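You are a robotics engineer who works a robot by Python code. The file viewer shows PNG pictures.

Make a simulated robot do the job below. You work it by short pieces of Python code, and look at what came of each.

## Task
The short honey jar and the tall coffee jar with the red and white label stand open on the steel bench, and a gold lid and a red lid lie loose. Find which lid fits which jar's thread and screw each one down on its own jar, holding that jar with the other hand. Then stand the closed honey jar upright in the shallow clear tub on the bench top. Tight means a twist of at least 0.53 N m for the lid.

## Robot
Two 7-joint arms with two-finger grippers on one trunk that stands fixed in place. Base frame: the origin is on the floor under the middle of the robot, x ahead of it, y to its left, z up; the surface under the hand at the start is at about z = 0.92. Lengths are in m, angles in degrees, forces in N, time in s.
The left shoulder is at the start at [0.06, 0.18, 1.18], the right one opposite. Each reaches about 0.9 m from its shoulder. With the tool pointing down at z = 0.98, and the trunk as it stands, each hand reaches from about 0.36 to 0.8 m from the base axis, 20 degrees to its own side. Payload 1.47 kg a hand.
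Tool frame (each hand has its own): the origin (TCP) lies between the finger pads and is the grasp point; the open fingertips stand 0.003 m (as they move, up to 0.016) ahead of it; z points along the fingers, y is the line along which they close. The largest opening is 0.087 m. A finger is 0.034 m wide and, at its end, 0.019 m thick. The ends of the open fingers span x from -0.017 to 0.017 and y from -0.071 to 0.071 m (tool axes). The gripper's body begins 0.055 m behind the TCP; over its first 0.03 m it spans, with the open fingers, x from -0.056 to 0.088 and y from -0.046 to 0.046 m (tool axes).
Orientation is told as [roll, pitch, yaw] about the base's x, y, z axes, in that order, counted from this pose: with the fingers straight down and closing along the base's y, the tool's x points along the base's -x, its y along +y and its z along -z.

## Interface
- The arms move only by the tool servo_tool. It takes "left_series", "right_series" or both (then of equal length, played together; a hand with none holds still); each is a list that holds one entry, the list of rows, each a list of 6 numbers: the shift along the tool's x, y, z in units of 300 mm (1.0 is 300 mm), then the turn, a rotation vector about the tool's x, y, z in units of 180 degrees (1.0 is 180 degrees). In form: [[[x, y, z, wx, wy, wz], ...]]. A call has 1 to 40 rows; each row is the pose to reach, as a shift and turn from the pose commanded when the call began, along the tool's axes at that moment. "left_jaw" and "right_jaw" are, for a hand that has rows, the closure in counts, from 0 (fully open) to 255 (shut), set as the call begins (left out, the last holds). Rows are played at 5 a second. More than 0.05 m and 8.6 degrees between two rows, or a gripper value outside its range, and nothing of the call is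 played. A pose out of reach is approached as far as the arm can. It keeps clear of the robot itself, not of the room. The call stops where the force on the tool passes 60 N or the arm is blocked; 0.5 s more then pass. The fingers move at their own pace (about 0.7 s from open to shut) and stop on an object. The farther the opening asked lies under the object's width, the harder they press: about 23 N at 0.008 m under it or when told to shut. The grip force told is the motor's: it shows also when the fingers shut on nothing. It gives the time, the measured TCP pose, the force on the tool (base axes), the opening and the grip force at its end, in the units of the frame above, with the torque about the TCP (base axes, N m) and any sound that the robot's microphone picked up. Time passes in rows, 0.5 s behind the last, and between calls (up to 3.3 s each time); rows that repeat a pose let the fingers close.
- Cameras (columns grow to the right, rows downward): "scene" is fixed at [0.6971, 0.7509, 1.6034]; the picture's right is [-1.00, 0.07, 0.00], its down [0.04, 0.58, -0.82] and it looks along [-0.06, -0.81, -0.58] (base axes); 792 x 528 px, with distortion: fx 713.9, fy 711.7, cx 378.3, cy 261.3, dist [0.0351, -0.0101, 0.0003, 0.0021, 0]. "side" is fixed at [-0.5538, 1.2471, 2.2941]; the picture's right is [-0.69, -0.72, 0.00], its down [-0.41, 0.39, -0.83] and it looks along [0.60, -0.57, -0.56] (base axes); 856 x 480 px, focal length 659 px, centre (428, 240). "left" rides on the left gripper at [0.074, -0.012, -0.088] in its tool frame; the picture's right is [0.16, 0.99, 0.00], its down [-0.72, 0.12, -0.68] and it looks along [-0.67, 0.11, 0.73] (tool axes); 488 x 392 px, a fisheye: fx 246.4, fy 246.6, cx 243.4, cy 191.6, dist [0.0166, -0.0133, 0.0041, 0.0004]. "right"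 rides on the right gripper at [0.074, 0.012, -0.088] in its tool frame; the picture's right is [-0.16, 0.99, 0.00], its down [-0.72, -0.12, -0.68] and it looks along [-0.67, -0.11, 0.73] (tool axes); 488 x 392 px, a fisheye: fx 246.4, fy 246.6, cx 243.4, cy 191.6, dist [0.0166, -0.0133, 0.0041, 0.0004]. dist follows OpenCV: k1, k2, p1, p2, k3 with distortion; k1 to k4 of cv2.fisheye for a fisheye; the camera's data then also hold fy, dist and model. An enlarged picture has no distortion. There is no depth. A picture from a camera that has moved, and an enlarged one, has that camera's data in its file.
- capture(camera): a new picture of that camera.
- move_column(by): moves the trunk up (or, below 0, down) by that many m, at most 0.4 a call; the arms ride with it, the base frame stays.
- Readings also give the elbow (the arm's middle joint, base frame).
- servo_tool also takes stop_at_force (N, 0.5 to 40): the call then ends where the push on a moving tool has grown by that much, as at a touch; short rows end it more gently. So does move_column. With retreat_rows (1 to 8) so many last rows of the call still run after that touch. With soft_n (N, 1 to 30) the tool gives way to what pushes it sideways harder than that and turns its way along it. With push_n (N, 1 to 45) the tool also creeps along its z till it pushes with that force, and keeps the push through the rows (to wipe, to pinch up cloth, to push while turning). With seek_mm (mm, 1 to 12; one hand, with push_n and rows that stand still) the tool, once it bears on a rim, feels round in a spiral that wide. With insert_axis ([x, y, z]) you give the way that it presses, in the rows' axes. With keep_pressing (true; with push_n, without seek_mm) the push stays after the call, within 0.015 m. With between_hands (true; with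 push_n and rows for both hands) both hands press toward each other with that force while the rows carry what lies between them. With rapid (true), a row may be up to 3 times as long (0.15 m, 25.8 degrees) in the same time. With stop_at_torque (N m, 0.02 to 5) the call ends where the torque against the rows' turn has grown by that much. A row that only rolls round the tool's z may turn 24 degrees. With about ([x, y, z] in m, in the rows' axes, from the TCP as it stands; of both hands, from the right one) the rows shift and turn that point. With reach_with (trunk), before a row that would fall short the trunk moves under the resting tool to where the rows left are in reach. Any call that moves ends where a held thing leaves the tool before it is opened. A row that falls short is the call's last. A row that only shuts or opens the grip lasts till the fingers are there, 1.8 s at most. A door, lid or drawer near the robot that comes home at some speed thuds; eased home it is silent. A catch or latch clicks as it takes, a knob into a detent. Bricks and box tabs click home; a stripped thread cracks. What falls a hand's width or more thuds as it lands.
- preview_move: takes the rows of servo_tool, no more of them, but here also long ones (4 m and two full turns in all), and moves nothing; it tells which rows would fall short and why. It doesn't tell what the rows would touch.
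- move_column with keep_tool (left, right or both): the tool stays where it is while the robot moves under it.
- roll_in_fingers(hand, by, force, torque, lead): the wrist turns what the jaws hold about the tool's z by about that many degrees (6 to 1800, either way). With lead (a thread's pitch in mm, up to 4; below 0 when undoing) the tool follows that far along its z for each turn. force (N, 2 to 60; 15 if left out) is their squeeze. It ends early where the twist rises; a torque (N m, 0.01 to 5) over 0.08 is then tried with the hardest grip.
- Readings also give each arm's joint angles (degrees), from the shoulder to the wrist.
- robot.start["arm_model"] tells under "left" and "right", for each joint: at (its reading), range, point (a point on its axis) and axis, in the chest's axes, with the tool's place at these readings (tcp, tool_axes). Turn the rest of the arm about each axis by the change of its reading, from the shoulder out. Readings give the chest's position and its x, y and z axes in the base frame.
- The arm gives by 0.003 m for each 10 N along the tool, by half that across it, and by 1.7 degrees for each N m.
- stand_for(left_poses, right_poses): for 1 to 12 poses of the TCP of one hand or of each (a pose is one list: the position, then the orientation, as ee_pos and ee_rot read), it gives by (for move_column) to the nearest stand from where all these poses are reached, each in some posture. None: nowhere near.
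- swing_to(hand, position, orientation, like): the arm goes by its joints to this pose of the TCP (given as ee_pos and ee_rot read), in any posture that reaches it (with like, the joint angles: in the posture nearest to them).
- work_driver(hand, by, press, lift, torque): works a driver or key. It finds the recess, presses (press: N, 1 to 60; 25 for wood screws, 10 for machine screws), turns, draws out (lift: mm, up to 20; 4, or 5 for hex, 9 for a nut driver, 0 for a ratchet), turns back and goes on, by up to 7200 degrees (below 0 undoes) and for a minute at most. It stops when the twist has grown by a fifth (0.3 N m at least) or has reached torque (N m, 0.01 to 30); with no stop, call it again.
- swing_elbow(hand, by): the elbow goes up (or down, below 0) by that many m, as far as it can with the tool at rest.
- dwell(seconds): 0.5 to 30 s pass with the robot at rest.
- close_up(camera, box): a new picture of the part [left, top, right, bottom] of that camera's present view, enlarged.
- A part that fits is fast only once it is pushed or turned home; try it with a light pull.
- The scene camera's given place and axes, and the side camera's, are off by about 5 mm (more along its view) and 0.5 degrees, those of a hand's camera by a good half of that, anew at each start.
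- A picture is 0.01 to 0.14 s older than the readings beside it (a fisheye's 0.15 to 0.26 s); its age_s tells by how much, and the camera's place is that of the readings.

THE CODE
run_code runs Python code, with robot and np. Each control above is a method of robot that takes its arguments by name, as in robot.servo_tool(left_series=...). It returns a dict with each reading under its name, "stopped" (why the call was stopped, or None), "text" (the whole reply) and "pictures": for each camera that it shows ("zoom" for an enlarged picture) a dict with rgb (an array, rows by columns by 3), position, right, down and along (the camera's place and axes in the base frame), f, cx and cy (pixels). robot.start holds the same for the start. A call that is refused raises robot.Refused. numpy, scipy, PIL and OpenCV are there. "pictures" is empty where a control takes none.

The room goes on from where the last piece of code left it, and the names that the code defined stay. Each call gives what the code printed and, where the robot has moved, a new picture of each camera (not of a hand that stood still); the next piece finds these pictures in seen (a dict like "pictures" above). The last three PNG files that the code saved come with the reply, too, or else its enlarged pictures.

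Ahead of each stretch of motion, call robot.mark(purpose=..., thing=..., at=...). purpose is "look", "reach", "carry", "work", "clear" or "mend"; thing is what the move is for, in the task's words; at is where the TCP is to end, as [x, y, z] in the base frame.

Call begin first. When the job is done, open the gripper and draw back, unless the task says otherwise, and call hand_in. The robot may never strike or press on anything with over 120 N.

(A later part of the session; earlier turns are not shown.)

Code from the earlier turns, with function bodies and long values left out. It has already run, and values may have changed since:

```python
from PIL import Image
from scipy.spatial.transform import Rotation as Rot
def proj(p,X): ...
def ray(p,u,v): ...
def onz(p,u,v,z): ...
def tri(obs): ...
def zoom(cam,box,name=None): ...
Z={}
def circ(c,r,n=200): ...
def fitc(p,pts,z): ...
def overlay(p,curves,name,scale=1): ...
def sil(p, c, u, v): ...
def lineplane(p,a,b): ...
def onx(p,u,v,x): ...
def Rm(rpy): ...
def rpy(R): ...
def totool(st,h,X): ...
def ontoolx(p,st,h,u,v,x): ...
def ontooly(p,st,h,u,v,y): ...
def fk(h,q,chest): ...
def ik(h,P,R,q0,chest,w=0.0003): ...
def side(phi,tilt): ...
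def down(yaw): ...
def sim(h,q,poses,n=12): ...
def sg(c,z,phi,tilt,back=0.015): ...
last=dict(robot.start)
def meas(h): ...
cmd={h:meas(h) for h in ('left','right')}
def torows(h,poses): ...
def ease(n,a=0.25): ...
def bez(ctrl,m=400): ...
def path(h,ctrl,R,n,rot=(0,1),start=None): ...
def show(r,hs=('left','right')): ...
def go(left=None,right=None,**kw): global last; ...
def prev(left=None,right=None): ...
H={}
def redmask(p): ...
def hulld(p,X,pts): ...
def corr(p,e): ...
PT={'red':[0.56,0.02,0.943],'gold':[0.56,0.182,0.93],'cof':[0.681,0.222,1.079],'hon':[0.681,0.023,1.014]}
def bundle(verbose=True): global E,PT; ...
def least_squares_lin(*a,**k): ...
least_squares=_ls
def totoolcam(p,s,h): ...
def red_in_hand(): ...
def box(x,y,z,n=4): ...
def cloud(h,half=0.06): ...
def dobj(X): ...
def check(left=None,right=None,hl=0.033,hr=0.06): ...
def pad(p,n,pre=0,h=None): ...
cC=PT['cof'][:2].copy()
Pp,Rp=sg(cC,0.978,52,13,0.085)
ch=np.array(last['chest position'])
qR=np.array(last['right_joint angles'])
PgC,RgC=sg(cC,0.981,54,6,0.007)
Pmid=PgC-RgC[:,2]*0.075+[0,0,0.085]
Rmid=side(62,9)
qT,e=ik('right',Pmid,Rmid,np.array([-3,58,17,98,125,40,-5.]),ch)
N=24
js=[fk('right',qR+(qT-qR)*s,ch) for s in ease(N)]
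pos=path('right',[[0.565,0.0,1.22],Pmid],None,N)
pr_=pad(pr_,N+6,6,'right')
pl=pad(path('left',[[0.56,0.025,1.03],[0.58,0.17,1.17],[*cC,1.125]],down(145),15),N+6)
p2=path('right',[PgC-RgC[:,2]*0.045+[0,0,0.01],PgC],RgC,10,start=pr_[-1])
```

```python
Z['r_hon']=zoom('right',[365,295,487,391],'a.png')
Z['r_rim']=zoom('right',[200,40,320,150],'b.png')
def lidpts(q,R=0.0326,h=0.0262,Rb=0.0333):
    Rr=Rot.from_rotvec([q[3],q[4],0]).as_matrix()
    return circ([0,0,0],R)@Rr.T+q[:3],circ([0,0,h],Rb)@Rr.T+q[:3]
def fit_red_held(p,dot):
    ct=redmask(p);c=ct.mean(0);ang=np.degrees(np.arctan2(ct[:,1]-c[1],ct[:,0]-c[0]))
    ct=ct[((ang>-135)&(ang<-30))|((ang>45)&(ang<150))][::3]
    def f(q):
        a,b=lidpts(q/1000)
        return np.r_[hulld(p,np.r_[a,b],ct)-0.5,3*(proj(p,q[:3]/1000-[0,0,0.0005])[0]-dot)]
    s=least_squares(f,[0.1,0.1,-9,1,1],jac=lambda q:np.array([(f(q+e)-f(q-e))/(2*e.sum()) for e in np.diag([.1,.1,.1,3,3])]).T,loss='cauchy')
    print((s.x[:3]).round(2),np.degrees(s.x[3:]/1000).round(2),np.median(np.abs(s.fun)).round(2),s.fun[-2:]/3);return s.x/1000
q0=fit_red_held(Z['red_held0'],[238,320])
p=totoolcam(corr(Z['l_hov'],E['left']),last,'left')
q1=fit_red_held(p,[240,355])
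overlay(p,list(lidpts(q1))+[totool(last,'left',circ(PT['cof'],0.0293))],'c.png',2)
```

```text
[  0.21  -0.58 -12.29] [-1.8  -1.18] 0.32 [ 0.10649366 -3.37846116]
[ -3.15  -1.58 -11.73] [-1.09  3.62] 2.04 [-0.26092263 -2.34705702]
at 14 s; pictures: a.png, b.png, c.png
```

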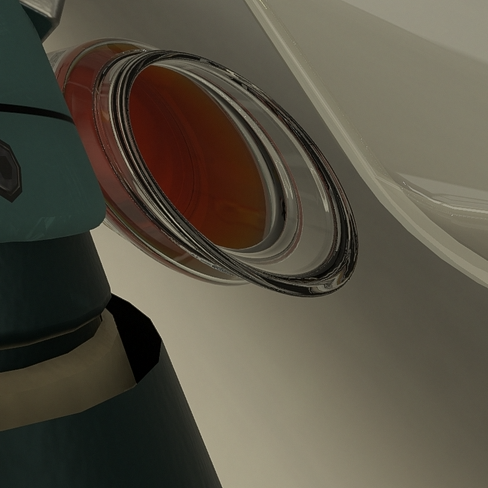

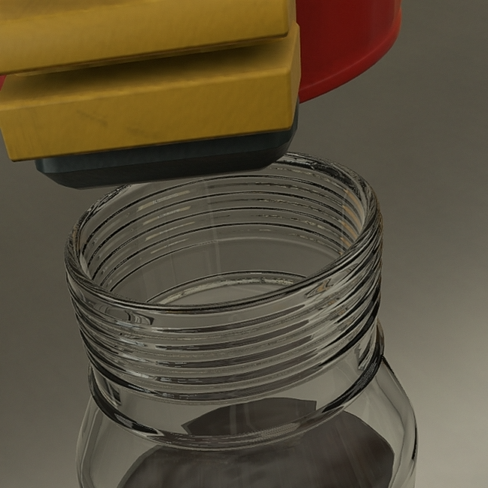

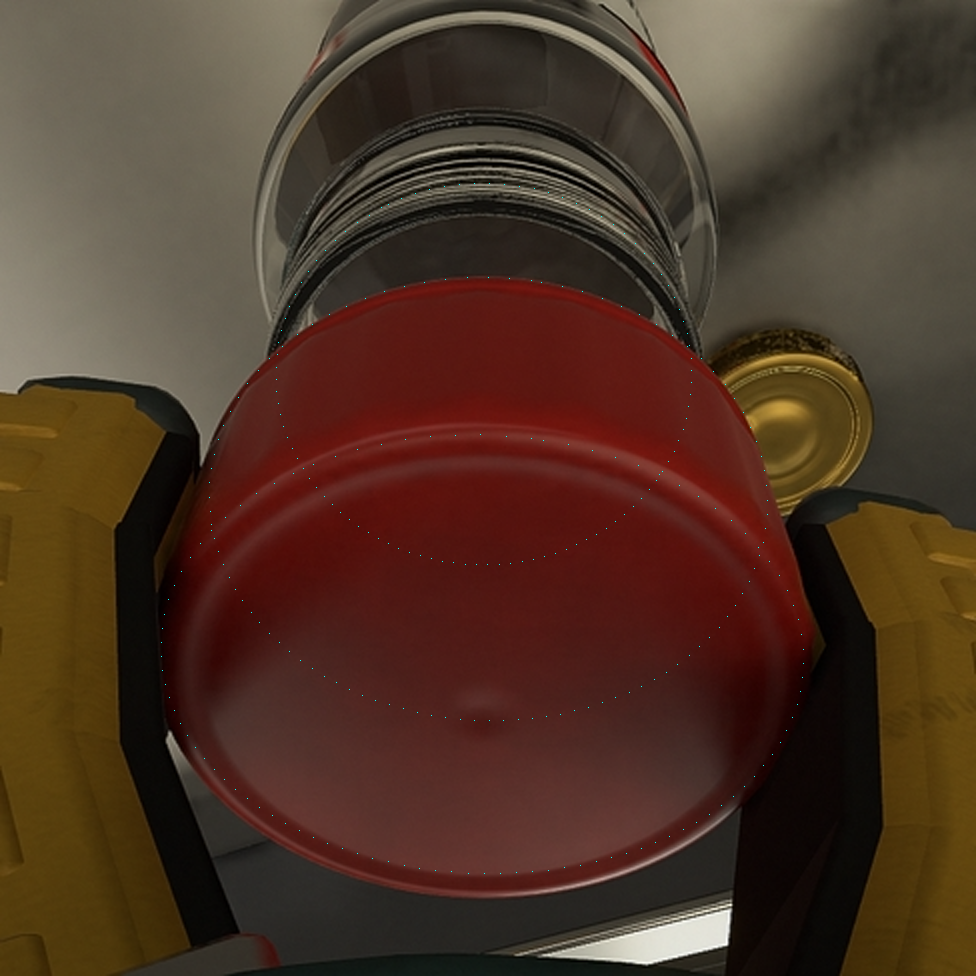

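```python
p=red_in_hand();Z['red_held1']=p
a=Z['red_held0']['rgb'];b=p['rgb']
Image.fromarray(np.clip(np.hstack([a,b,np.hstack([a[:,:240],b[:,240:]])]).astype(float)*1.6,0,255).astype(np.uint8)).save('c.png')
def fit3(obs,x0,r=None):
    def f(q):
        out=[]
        for p,pts in obs: out+=list(hulld(p,circ(q[:3]/1000,r or q[3]/1000),pts)*np.linalg.norm(q[:3]/1000-p['position'])/p['f']*1000)
        return np.array(out)
    s=least_squares(f,np.array(x0)*1000,jac=lambda q:np.array([(f(q+e)-f(q-e))/0.2 for e in np.eye(4)*.1]).T)
    print((s.x/1000).round(4),s.fun.round(1));return s.x/1000
o1=(corr(Z['r_rim'],E['right']),[(65,255),(90,205),(290,152),(350,168),(381,207),(350,258),(260,300),(170,314),(95,296)])
o2=(corr(Z['sc'],E['scene']),[(233,200),(405,79),(577,200),(405,320)])
fit3([o1,o2],[0.68,0.22,1.08,0.029]);fit3([o1],[0.68,0.22,1.08,0.029],0.0295)
o1=(corr(Z['r_hon'],E['right']),[(122,100),(165,50),(250,80),(325,165),(358,250),(315,297),(230,268),(160,200)])
o2=(corr(Z['sh'],E['scene']),[(247,135),(367,55),(491,132),(370,202)])
fit3([o1,o2],[0.68,0.02,1.01,0.026]);
cmd['right']=(0.5*cmd['right'][0]+0.5*meas('right')[0],cmd['right'][1])
p2=path('right',[PgC-RgC[:,2]*0.045+[0,0,0.01],PgC],RgC,11)
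check(None,p2);prev(None,p2)
```

```text
[0.6812 0.2222 1.0816 0.0293] [ 0.5  0.1  0.4  0.  -0.7 -0.   0.6  0.   0.3  0.4  0.2 -1.1 -0.2]
[0.6824 0.2237 1.0807 0.029 ] [ 0.  -0.2  0.5  0.2 -0.5  0.1  0.5 -0.2 -0.1]
[0.6802 0.0243 1.0161 0.026 ] [ 1.1 -1.2 -0.9  2.5 -0.2 -0.5 -0.1  0.4 -1.2 -0.3 -0.5  0.6]
{'r_cof': (0.009, 10), 'r_hon': (0.04, 7), 'r_gold': (0.026, 9), 'r_bench': (0.014, 10), 'r_up': (0.036, 9), 'LR': (0.049, 10)} {'left': [-11.0, 48.0, -20.0, 63.0, -6.0, 70.0, 144.0], 'right': [5.0, 84.0, 34.0, 80.0, 131.0, 31.0, -24.0]}
right max step 0.0141 1.0
every row is in reach
at 14 s; pictures: scene, side, c.png
```

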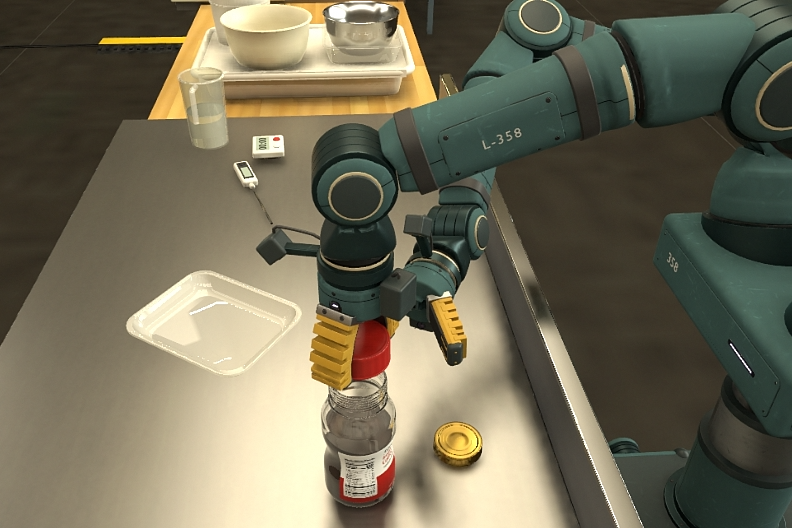

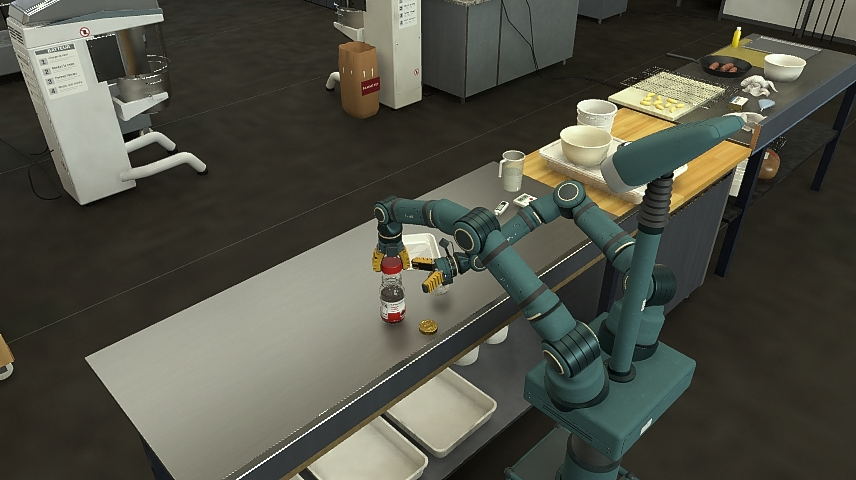

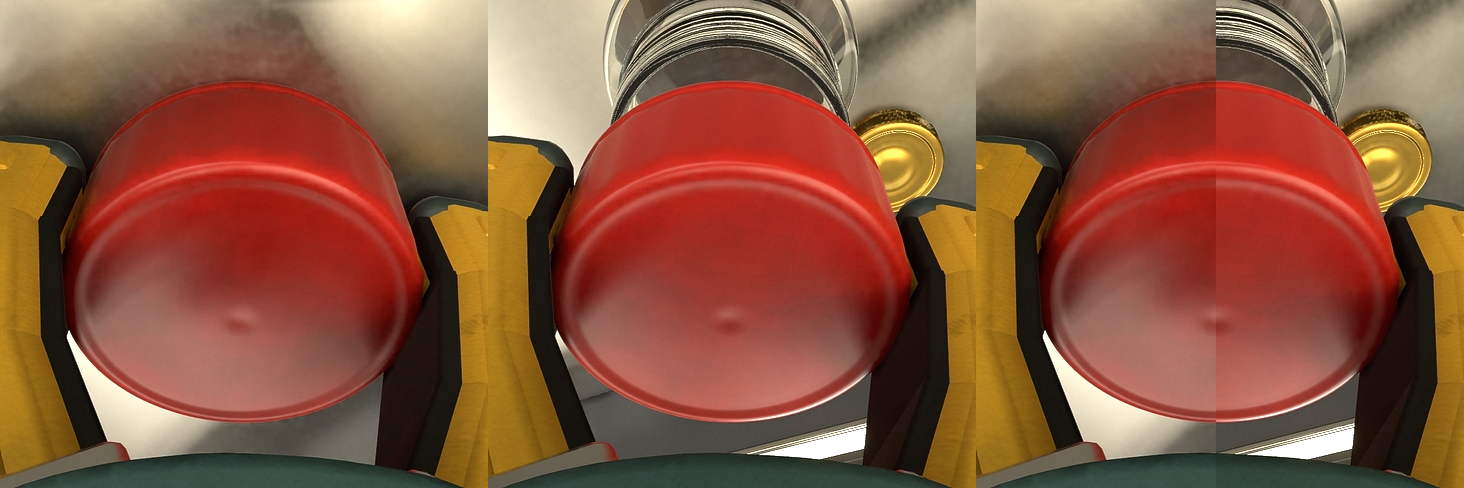

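```python
cC=np.array([0.681,0.2215])
PgC,RgC=sg(cC,0.981,54,6,0.005)
p2=path('right',[PgC-RgC[:,2]*0.045+[0,0,0.01],PgC],RgC,11)
robot.mark(purpose='reach',thing='coffee jar',at=[float(v) for v in PgC])
r=go(None,p2)
if r['stopped'] is None and np.linalg.norm(r['right_wrist_force'])<3:
    r=go(None,[cmd['right']]*2,right_jaw=255)
print(PgC)
Z['s_hov2']=zoom('scene',[270,330,480,520],'a.png')
Z['r_hov2']=zoom('right',[130,0,390,200],'b.png')
Z['d_hov2']=zoom('side',[350,240,470,335],'c.png')
```

```text
t 16.7 stopped: None chest [0.0296, -0.0003, 1.1801]
left ee_pos=[0.679, 0.2194, 1.1252] ee_rot=[-0.2, -0.2, 145.0] wrist_force=[-0.6, 0.1, 0.1] moment=[-0.01, 0.02, 0.0] opening=0.0646 grip_force=19.2 joint angles=[-11.0, 48.2, -19.8, 63.1, -6.0, 69.7, 144.6] elbow=[0.3499, 0.2155, 1.3989]
right ee_pos=[0.6759, 0.216, 0.981] ee_rot=[-0.3, 83.9, -126.3] wrist_force=[-0.7, -0.2, -0.5] moment=[0.0, 0.01, 0.03] opening=0.0866 grip_force=0.1 joint angles=[3.7, 83.8, 33.2, 79.5, 130.8, 31.5, -22.4] elbow=[0.4264, -0.1857, 1.189]
right joints allow a turn about the tool's z of [260.0, -210.0]
t 17.9 stopped: None chest [0.0296, -0.0002, 1.1801]
left ee_pos=[0.679, 0.2195, 1.1251] ee_rot=[-0.2, -0.2, 145.0] wrist_force=[0.4, -0.6, 0.3] moment=[0.03, 0.03, -0.01] opening=0.0646 grip_force=19.5 joint angles=[-11.0, 48.2, -19.8, 63.1, -6.0, 69.7, 144.6] elbow=[0.3499, 0.2155, 1.3989]
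right ee_pos=[0.6764, 0.2165, 0.9826] ee_rot=[-1.1, 83.8, -127.0] wrist_force=[0.0, -0.6, 0.3] moment=[0.01, 0.03, 0.04] opening=0.0663 grip_force=23.5 joint angles=[3.7, 83.8, 33.3, 79.5, 130.7, 31.6, -22.4] elbow=[0.4272, -0.1846, 1.1901]
left_mean force [-0.22, -0.01, -0.05]
right_mean force [0.02, 0.01, 0.08]
right joints allow a turn about the tool's z of [260.0, -210.0]
[0.67807717 0.21747707 0.98152264]
at 18 s; pictures: scene, right, side, a.png, b.png, c.png
```

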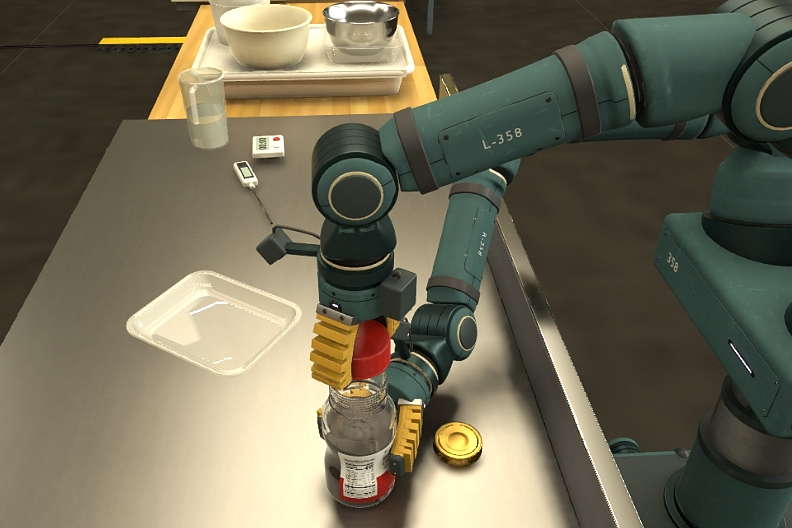

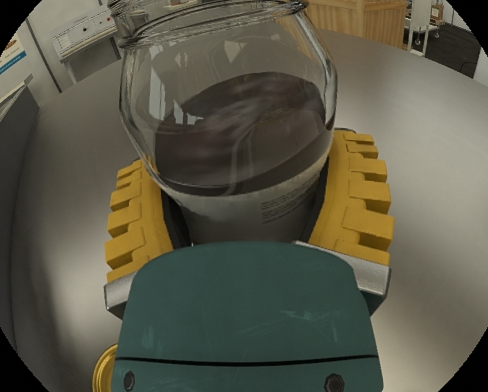

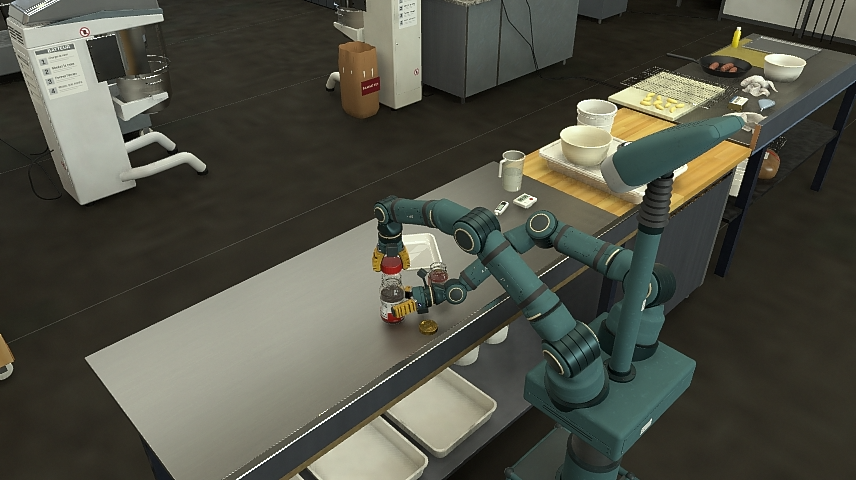

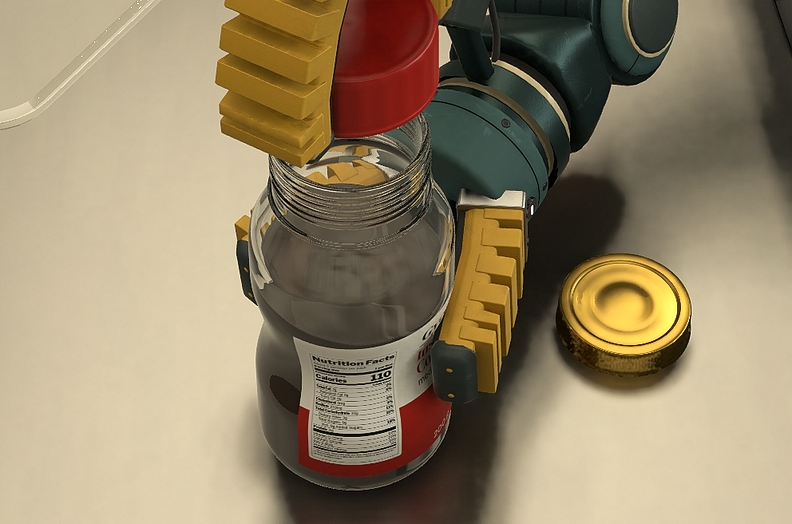

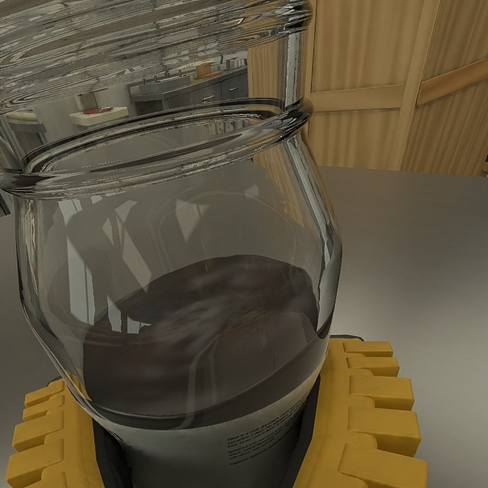

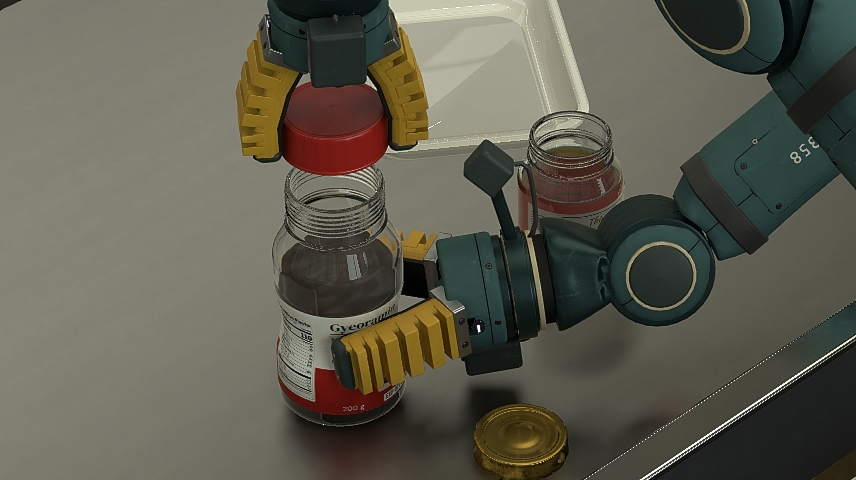

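```python
Z['a1']=zoom('scene',[290,335,422,423],'a.png')
Z['a2']=zoom('side',[352,248,432,293],'b.png')
Z['a3']=zoom('left',[180,45,310,150],'c.png')
H['a']=dict(last)
```

```text
at 18 s; pictures: a.png, b.png, c.png
```

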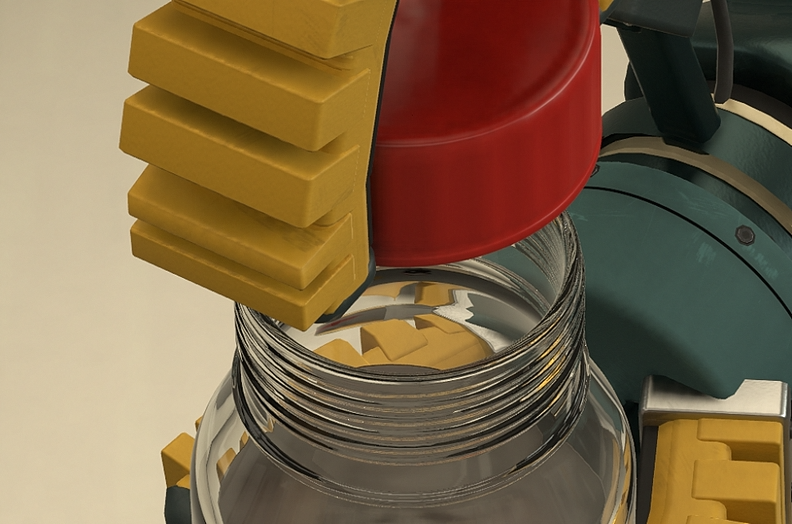

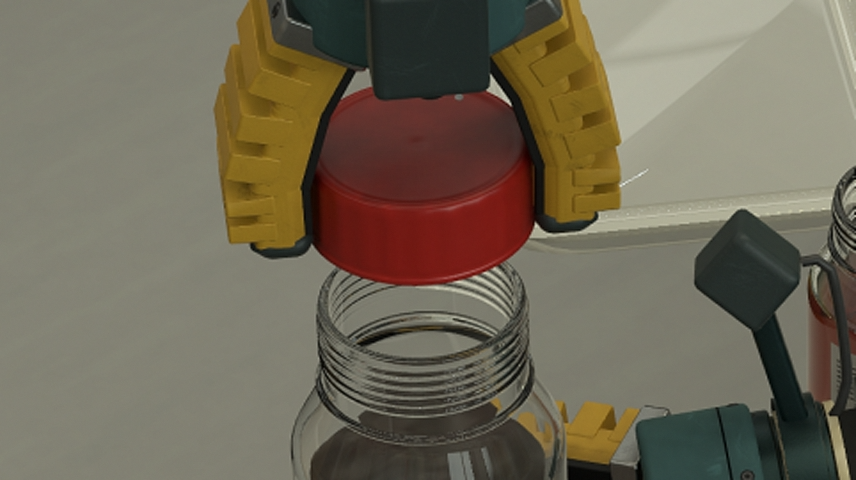

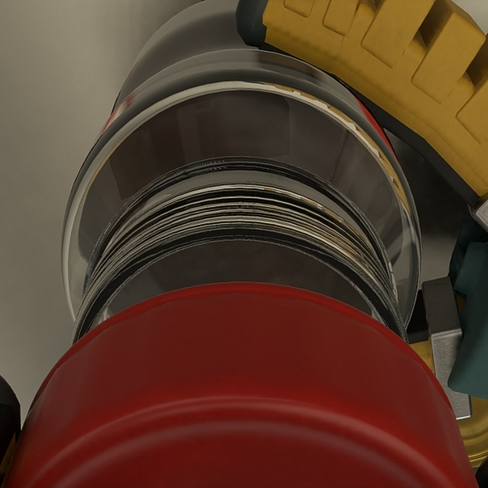

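```python
def tangent(p,u,v):
    d=ray(p,u,v)[:2];d/=np.linalg.norm(d);n=np.array([d[1],-d[0]])
    return n,n@p['position'][:2]   # n points to picture right
def cyl(obs,r=None):
    A=[];b=[]
    for p,u,v,s in obs:
        n,c=tangent(p,u,v)
        if r is None: A.append([*n,s]);b.append(c)
        else: A.append(n);b.append(c-s*r)
    x=np.linalg.lstsq(np.array(A),np.array(b),rcond=None)[0];print(x.round(4),((np.array(A)@x-b)*1000).round(2));return x
a1=corr(Z['a1'],E['scene']);a2=corr(Z['a2'],E['side']);a3=corr(Z['a3'],E['left'])
J=cyl([(a1,234,320,-1),(a1,585,305,1),(a2,316.5,320,-1),(a2,529.5,315,1)])
cyl([(a1,190,490,-1),(a1,636,490,1),(a2,291,460,-1),(a2,566,455,1),(a3,61,255,-1),(a3,421,245,1)])
L=cyl([(a1,601,130,1),(a2,312,225,-1),(a2,536,215,1)],0.0326)
fit3([(a1,[(380,266),(450,263),(520,240),(575,197),(599,150)]),(a2,[(314,243),(350,274),(420,286),(490,269),(533,230)])],[0.68,0.22,1.108,0.0326])
fit3([(a3,[(60,358),(130,308),(240,282),(350,305),(425,365)]),(a1,[(380,266),(450,263),(520,240),(575,197),(599,150)])],[0.68,0.22,1.108,0.0326],0.0328)
print(meas('left')[0],cmd['left'][0])
overlay(a3,[circ([J[0],J[1],1.0805],r,400) for r in (0.027,0.0293)],'c.png',2)
overlay(a1,[circ([J[0],J[1],1.0805],r,400) for r in (0.027,0.0293)],'a.png',1)
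for uv in [(695,263),(742,210),(801,258),(756,328),(838,290),(846,370)]: print(ontooly(a2,last,'right',*uv,0.012))
for uv in [(466,376),(522,365)]: print(ontooly(corr(Z['d_hov2'],E['side']),last,'right',*uv,-0.016))
```

```text
[0.68   0.2218 0.0306] [-0.05  0.05  0.05 -0.05]
[0.7025 0.2007 0.0201] [ -1.58 -44.68  22.63 -18.98 -49.26  35.45]
[0.6796 0.2203] [-0.03 -0.62  0.64]
[0.6796 0.2214 1.11   0.0325] [-0.2 -0.2 -0.1 -0.  -0.   0.3 -0.1  0.1  0.4 -0.2]
[0.6788 0.2219 1.1112 0.0326] [ 0.   0.7  0.5 -0.  -0.5 -0.7 -0.4 -0.   0.5  0.9]
[0.679  0.2195 1.1251] [0.68057673 0.22065727 1.125     ]
[ 0.085   0.012  -0.0838]
[ 0.101   0.012  -0.0996]
[ 0.0802  0.012  -0.1146]
[ 0.0576  0.012  -0.0987]
[ 0.0663  0.012  -0.1241]
[ 0.0365  0.012  -0.1232]
[-0.0587 -0.016  -0.0647]
[-0.0578 -0.016  -0.1007]
at 18 s; pictures: c.png, a.png
```

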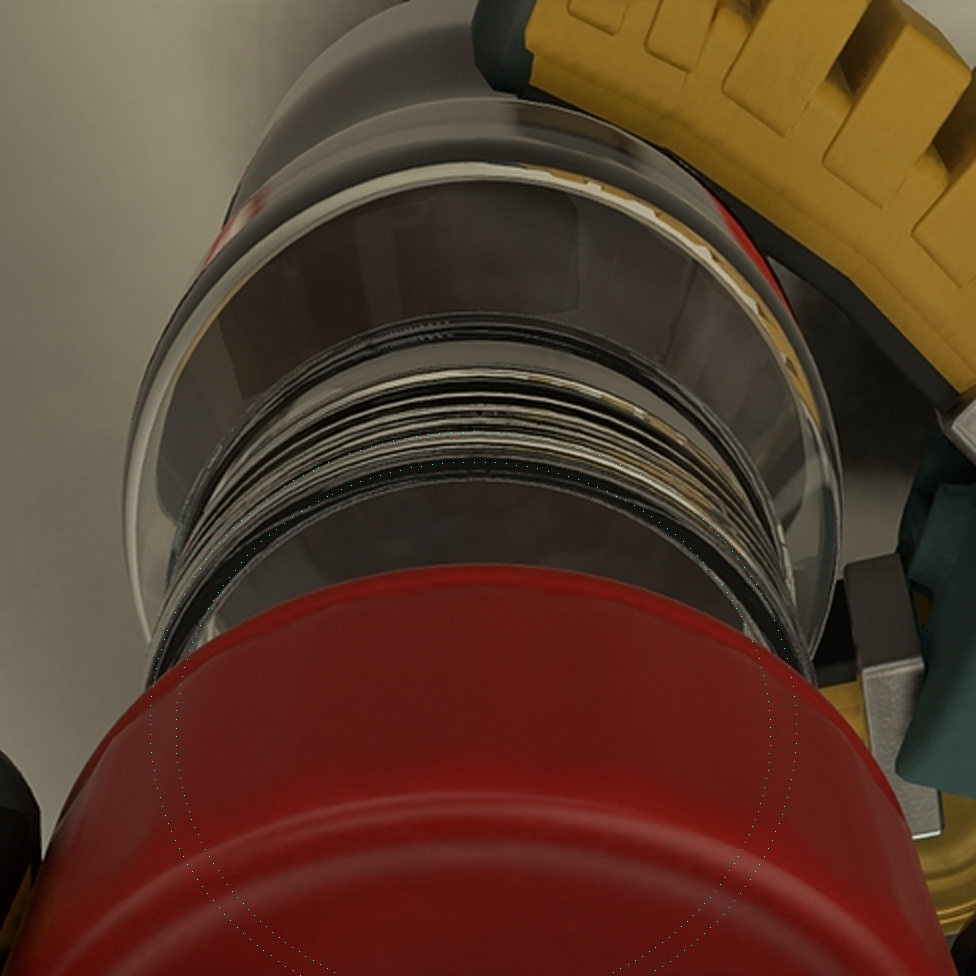

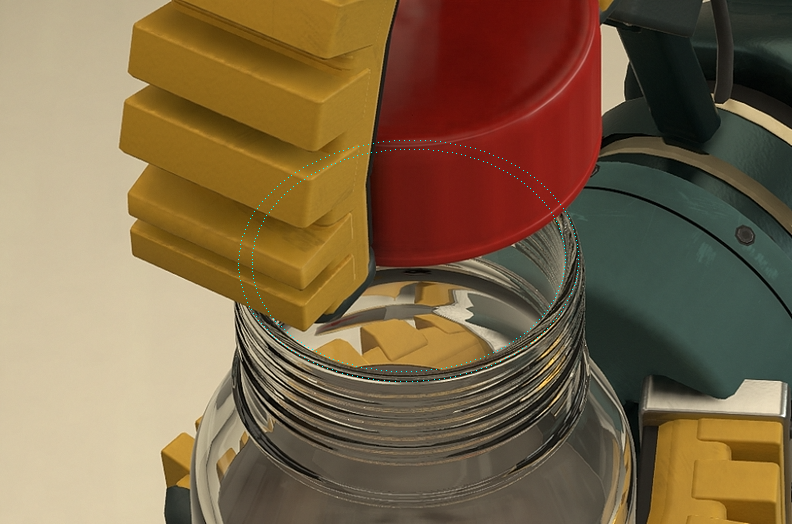

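```python
P=cmd['left'][0]+[0.0004,0.0004,0]
robot.mark(purpose='carry',thing='red lid',at=[0.680,0.221,1.078])
Rl=Rm([0.1,0.1,145])
ps=[(np.array([P[0],P[1],z]),Rl) for z in list(np.arange(1.120,1.099,-0.005))+list(np.arange(1.097,1.069,-0.0025))]
r=go(ps,stop_at_force=4)
print(r['text'])
Z['a1']=zoom('scene',[290,335,422,423],'a.png')
Z['a2']=zoom('side',[352,255,432,300],'b.png')
```

```text
t 21.8 stopped: stopped in row 17 (left hand): the force on the tool changed by as much as was asked; the commanded pose now lies on the row's line, as far along as the tool got chest [0.0295, -0.0002, 1.1801]
left ee_pos=[0.6791, 0.2206, 1.0759] ee_rot=[-0.2, -0.1, 145.1] wrist_force=[0.2, 1.0, 1.1] moment=[-0.01, -0.08, -0.01] opening=0.0646 grip_force=19.4 joint angles=[-9.8, 50.9, -20.0, 66.2, -5.5, 63.7, 144.4] elbow=[0.3628, 0.2118, 1.3838]
right ee_pos=[0.6764, 0.2164, 0.9826] ee_rot=[-1.4, 84.0, -127.3] wrist_force=[-0.2, -0.2, 0.6] moment=[0.04, -0.01, 0.01] opening=0.0662 grip_force=22.4 joint angles=[3.7, 83.8, 33.2, 79.5, 130.8, 31.6, -22.4] elbow=[0.4272, -0.1846, 1.1901]
left joints allow a turn about the tool's z of [340.0, -50.0]
stopped in row 17 (left hand) the force on the tool changed by as much as was asked; the commanded pose now lies on the row's line, as far along as the tool got
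time: 21.8
left_ee_pos: [0.6791, 0.2206, 1.0759]
left_ee_rot: [-0.2, -0.1, 145.1]
left_wrist_force: [0.2, 1.0, 1.1]
left_moment: [-0.01, -0.08, -0.01]
left_opening: 0.0646
left_grip_force: 19.4
left_joint angles: [-9.8, 50.9, -20.0, 66.2, -5.5, 63.7, 144.4]
left_elbow: [0.3628, 0.2118, 1.3838]
right_ee_pos: [0.6764, 0.2164, 0.9826]
right_ee_rot: [-1.4, 84.0, -127.3]
right_wrist_force: [-0.2, -0.2, 0.6]
right_moment: [0.04, -0.01, 0.01]
right_opening: 0.0662
right_grip_force: 22.4
right_joint angles: [3.7, 83.8, 33.2, 79.5, 130.8, 31.6, -22.4]
right_elbow: [0.4272, -0.1846, 1.1901]
left joints allow a turn about the tool's z of: [340.0, -50.0]
trunk travel left (down, up): [-0.179, 0.051]
chest position: [0.0295, -0.0002, 1.1801]
chest axes: [[1.0, 0.0, 0.0001], [0.0, 1.0, 0.0], [-0.0001, 0.0, 1.0]]
stopped in row 17 (left hand): the force on the tool changed by as much as was asked; the commanded pose now lies on the row's line, as far along as the tool got
at 22 s; pictures: scene, left, side, a.png, b.png
```

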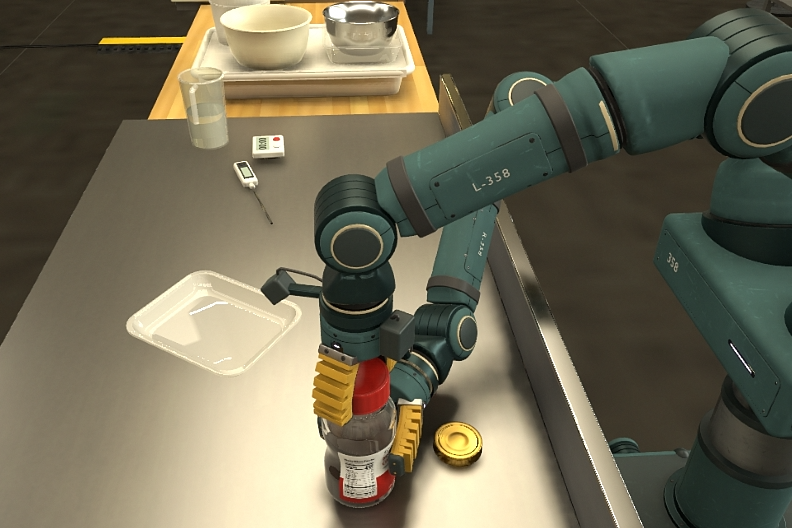

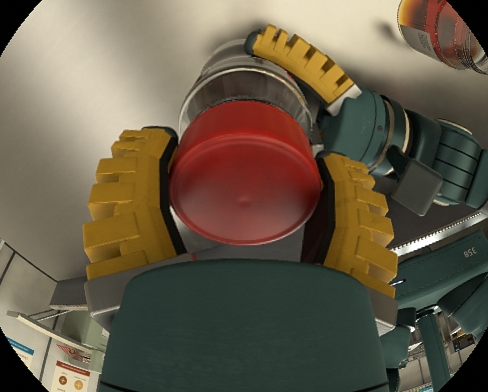

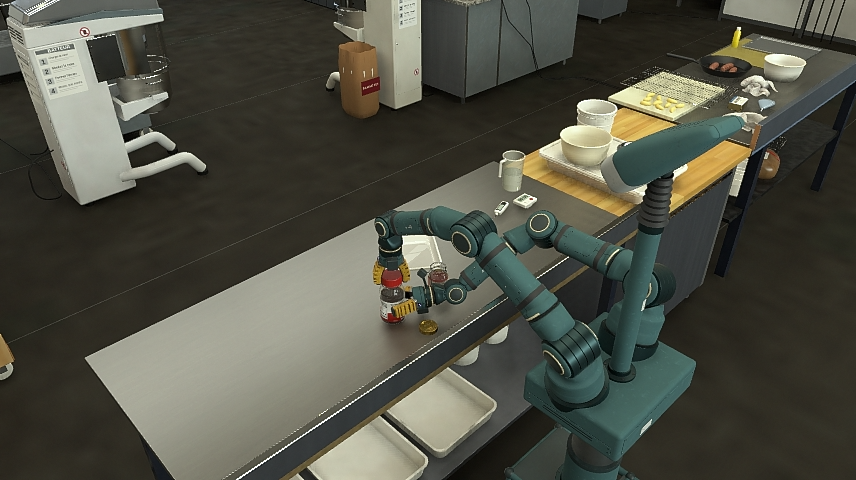

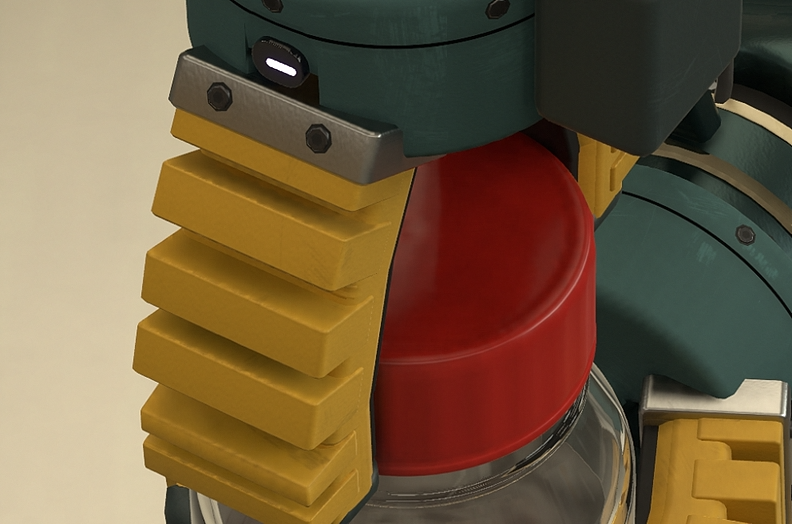

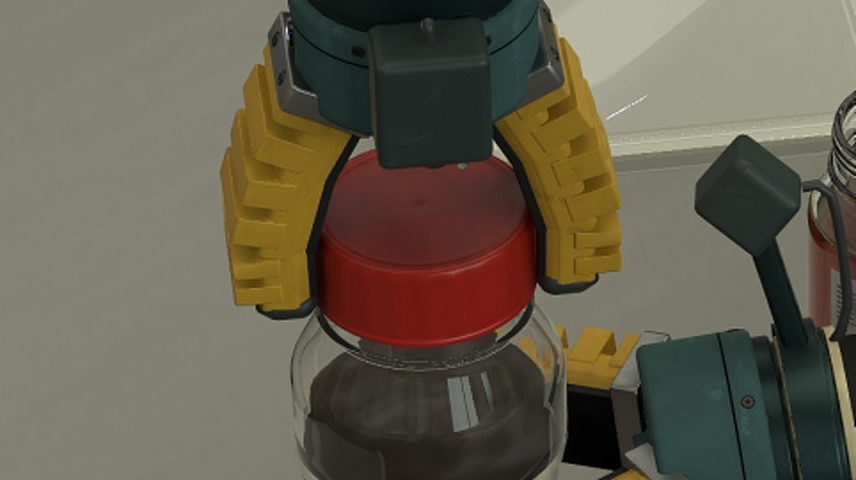

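```python
def turn(angles,**kw):
    global last
    r=robot.servo_tool(left_series=[[[0,0,0,0,0,float(a)/180] for a in angles]],**kw);last=r;cmd['left']=meas('left');show(r);return r
robot.mark(purpose='work',thing='red lid',at=[0.679,0.221,1.072])
ang=np.cumsum([5,9]+[13]*16+[9]+[6]*15);print(ang[-1])
print(robot.preview_move(left_series=[[[0,0,0,0,0,float(a)/180] for a in ang]])['text'])
r=turn(ang,push_n=5,stop_at_torque=0.3)
Z['a1']=zoom('scene',[270,350,480,520],'a.png')
Z['a2']=zoom('side',[352,255,432,300],'b.png')
```

```text
321
every row is in reach
t 27.1 stopped: stopped in row 24 (left hand): the torque grew by the amount asked; the commanded pose is now the measured one chest [0.0295, -0.0002, 1.1801]
left ee_pos=[0.6807, 0.2226, 1.0737] ee_rot=[-0.2, -0.1, -107.1] wrist_force=[0.1, 2.0, 0.4] moment=[0.04, 0.06, -0.29] opening=0.0646 grip_force=19.1 joint angles=[14.1, 52.0, 25.6, 66.0, -42.5, 71.9, -88.3] elbow=[0.3634, 0.3039, 1.3453]
right ee_pos=[0.6754, 0.216, 0.9825] ee_rot=[-2.0, 83.9, -127.8] wrist_force=[-1.8, -1.3, 0.8] moment=[0.04, -0.03, 0.27] opening=0.064 grip_force=18.4 joint angles=[4.0, 83.6, 33.3, 79.8, 130.5, 31.5, -22.1] elbow=[0.4259, -0.1881, 1.185]
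left joints allow a turn about the tool's z of [90.0, -310.0]
stopped in row 24 (left hand) the torque grew by the amount asked; the commanded pose is now the measured one
at 27 s; pictures: scene, left, side, a.png, b.png
```

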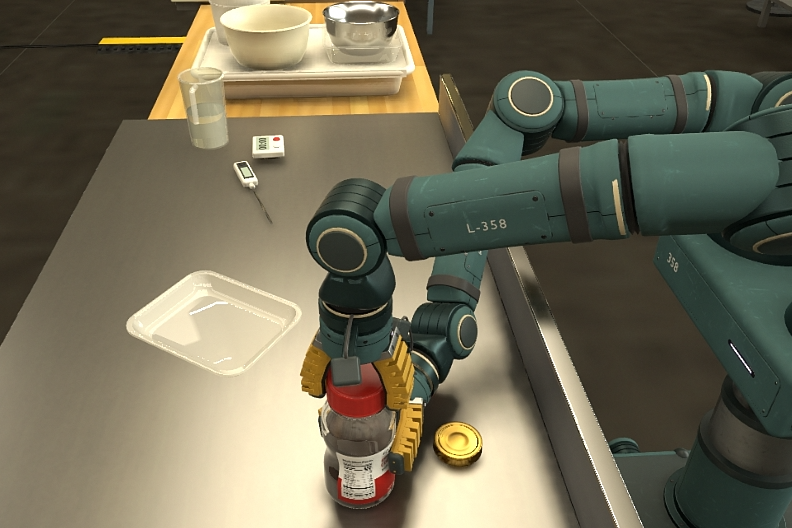

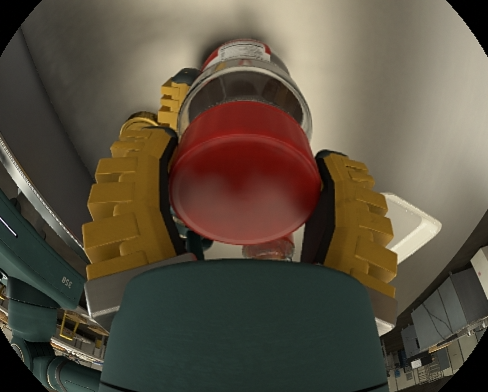

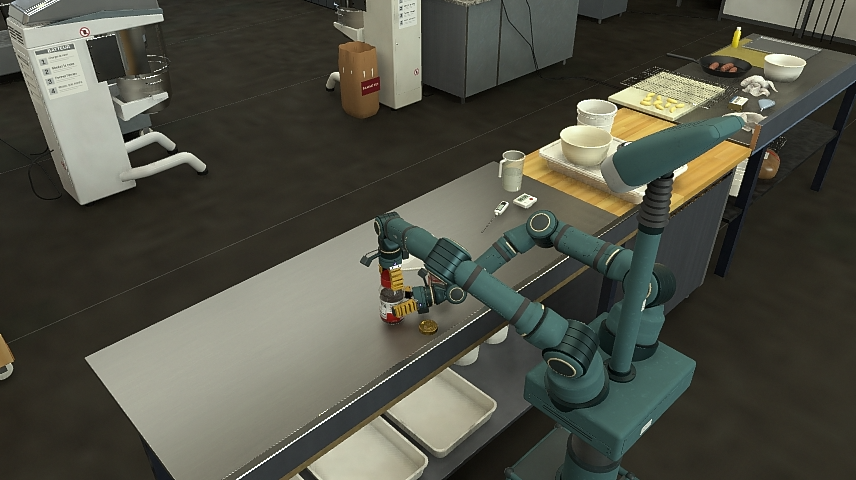

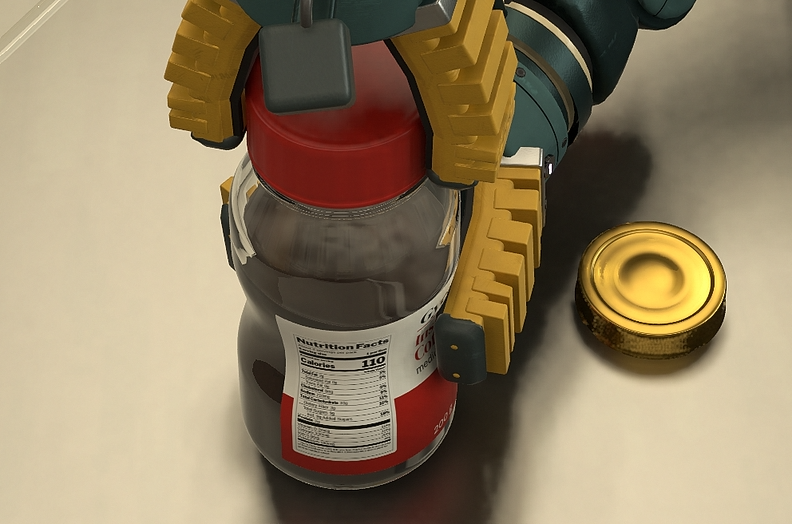

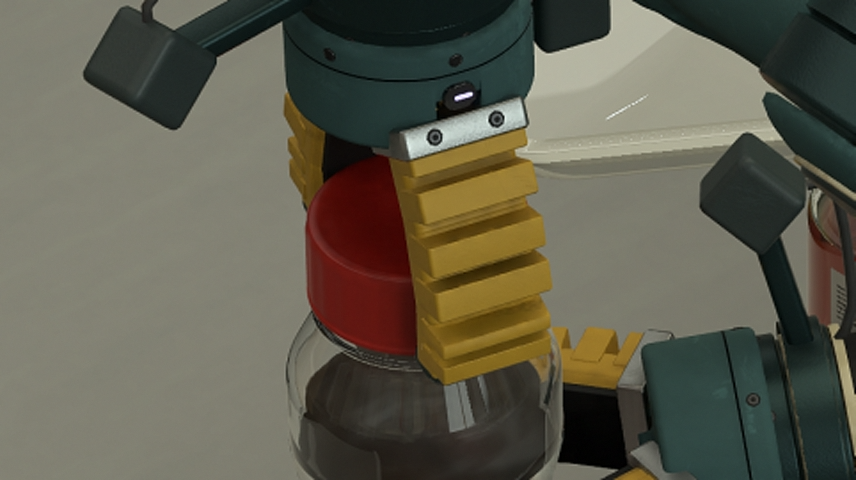

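```python
robot.mark(purpose='work',thing='red lid',at=[0.680,0.222,1.073])
r=turn(list(np.arange(2,14.1,2)),push_n=5,stop_at_torque=1.05)
Z['a1']=zoom('scene',[270,350,480,520],'a.png')
```

```text
t 29.7 stopped: None chest [0.0291, -0.0005, 1.1802]
left ee_pos=[0.6803, 0.2212, 1.0739] ee_rot=[0.1, 0.1, -119.0] wrist_force=[3.6, 1.7, 4.9] moment=[0.1, 0.02, 0.6] opening=0.0646 grip_force=19.0 joint angles=[14.9, 52.3, 27.3, 66.1, -44.2, 72.1, -99.5] elbow=[0.3622, 0.3064, 1.3419]
right ee_pos=[0.676, 0.2135, 0.9822] ee_rot=[1.5, 83.8, -125.8] wrist_force=[-4.7, -5.0, 0.8] moment=[-0.21, -0.07, -0.58] opening=0.0635 grip_force=20.4 joint angles=[3.2, 83.2, 32.3, 80.5, 134.6, 33.2, -24.9] elbow=[0.4276, -0.184, 1.192]
left joints allow a turn about the tool's z of [80.0, -320.0]
at 30 s; pictures: scene, right, left, side, a.png
```

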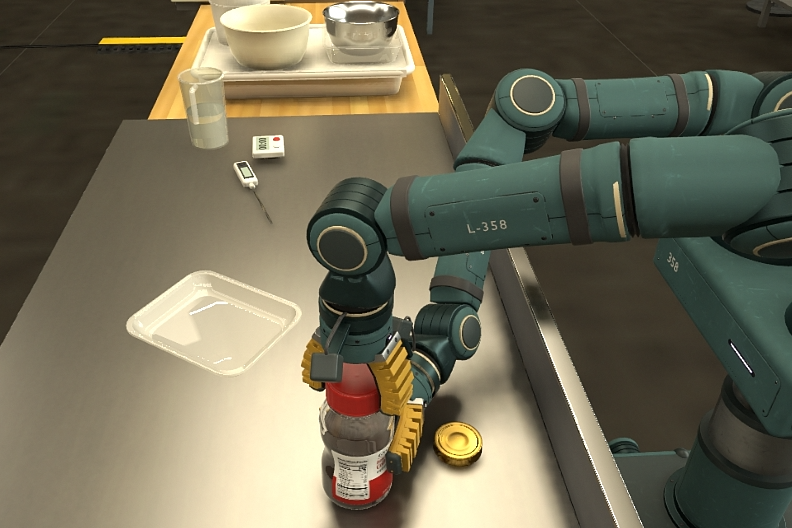

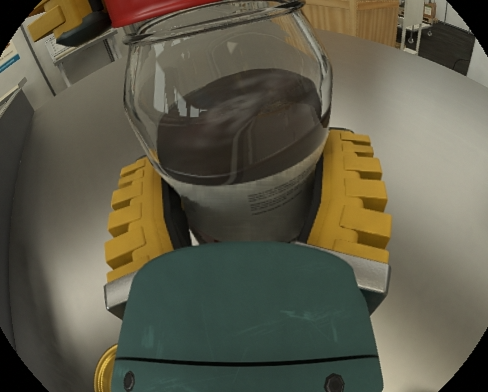

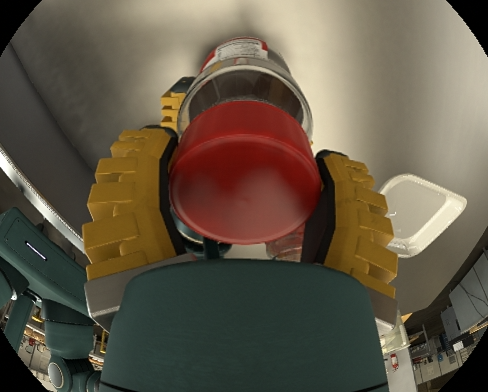

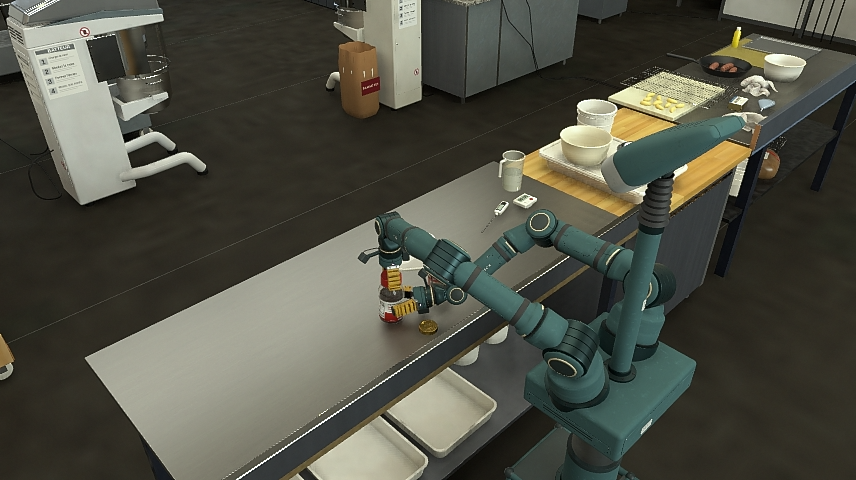

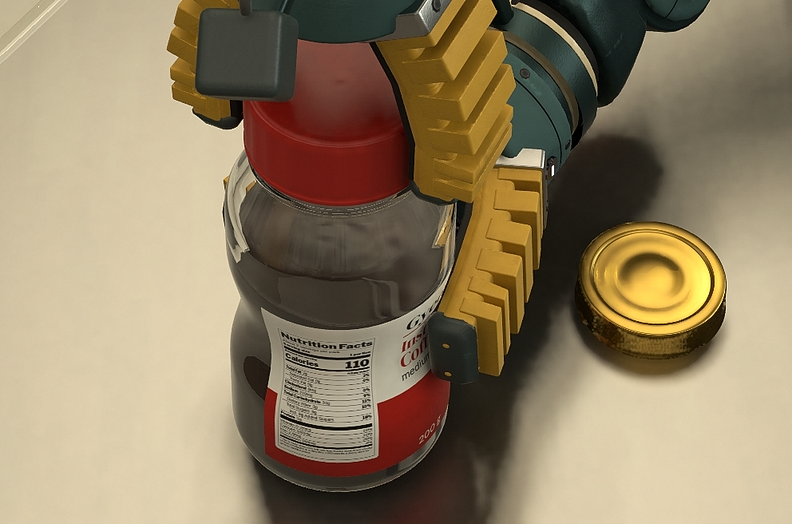

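```python
r=turn([2,4,6,7],push_n=7,stop_at_torque=0.35)
Z['a1b']=zoom('scene',[270,350,480,520],'a.png')
Z['a2']=zoom('right',[90,0,340,120],'b.png')
```

```text
t 30.8 stopped: None chest [0.0293, -0.0009, 1.18]
left ee_pos=[0.6804, 0.2217, 1.074] ee_rot=[0.1, 0.4, -125.8] wrist_force=[5.0, 3.3, 6.5] moment=[0.04, -0.06, 0.77] opening=0.0646 grip_force=19.9 joint angles=[15.4, 52.6, 28.2, 66.0, -44.9, 72.5, -105.8] elbow=[0.3637, 0.3071, 1.3428]
right ee_pos=[0.6758, 0.2134, 0.9824] ee_rot=[1.2, 83.9, -126.4] wrist_force=[-5.6, -5.1, 2.6] moment=[-0.12, -0.11, -0.68] opening=0.0635 grip_force=20.9 joint angles=[3.1, 83.1, 32.2, 80.6, 134.9, 33.4, -25.1] elbow=[0.4276, -0.184, 1.192]
left joints allow a turn about the tool's z of [70.0, -330.0]
at 31 s; pictures: scene, left, side, a.png, b.png
```

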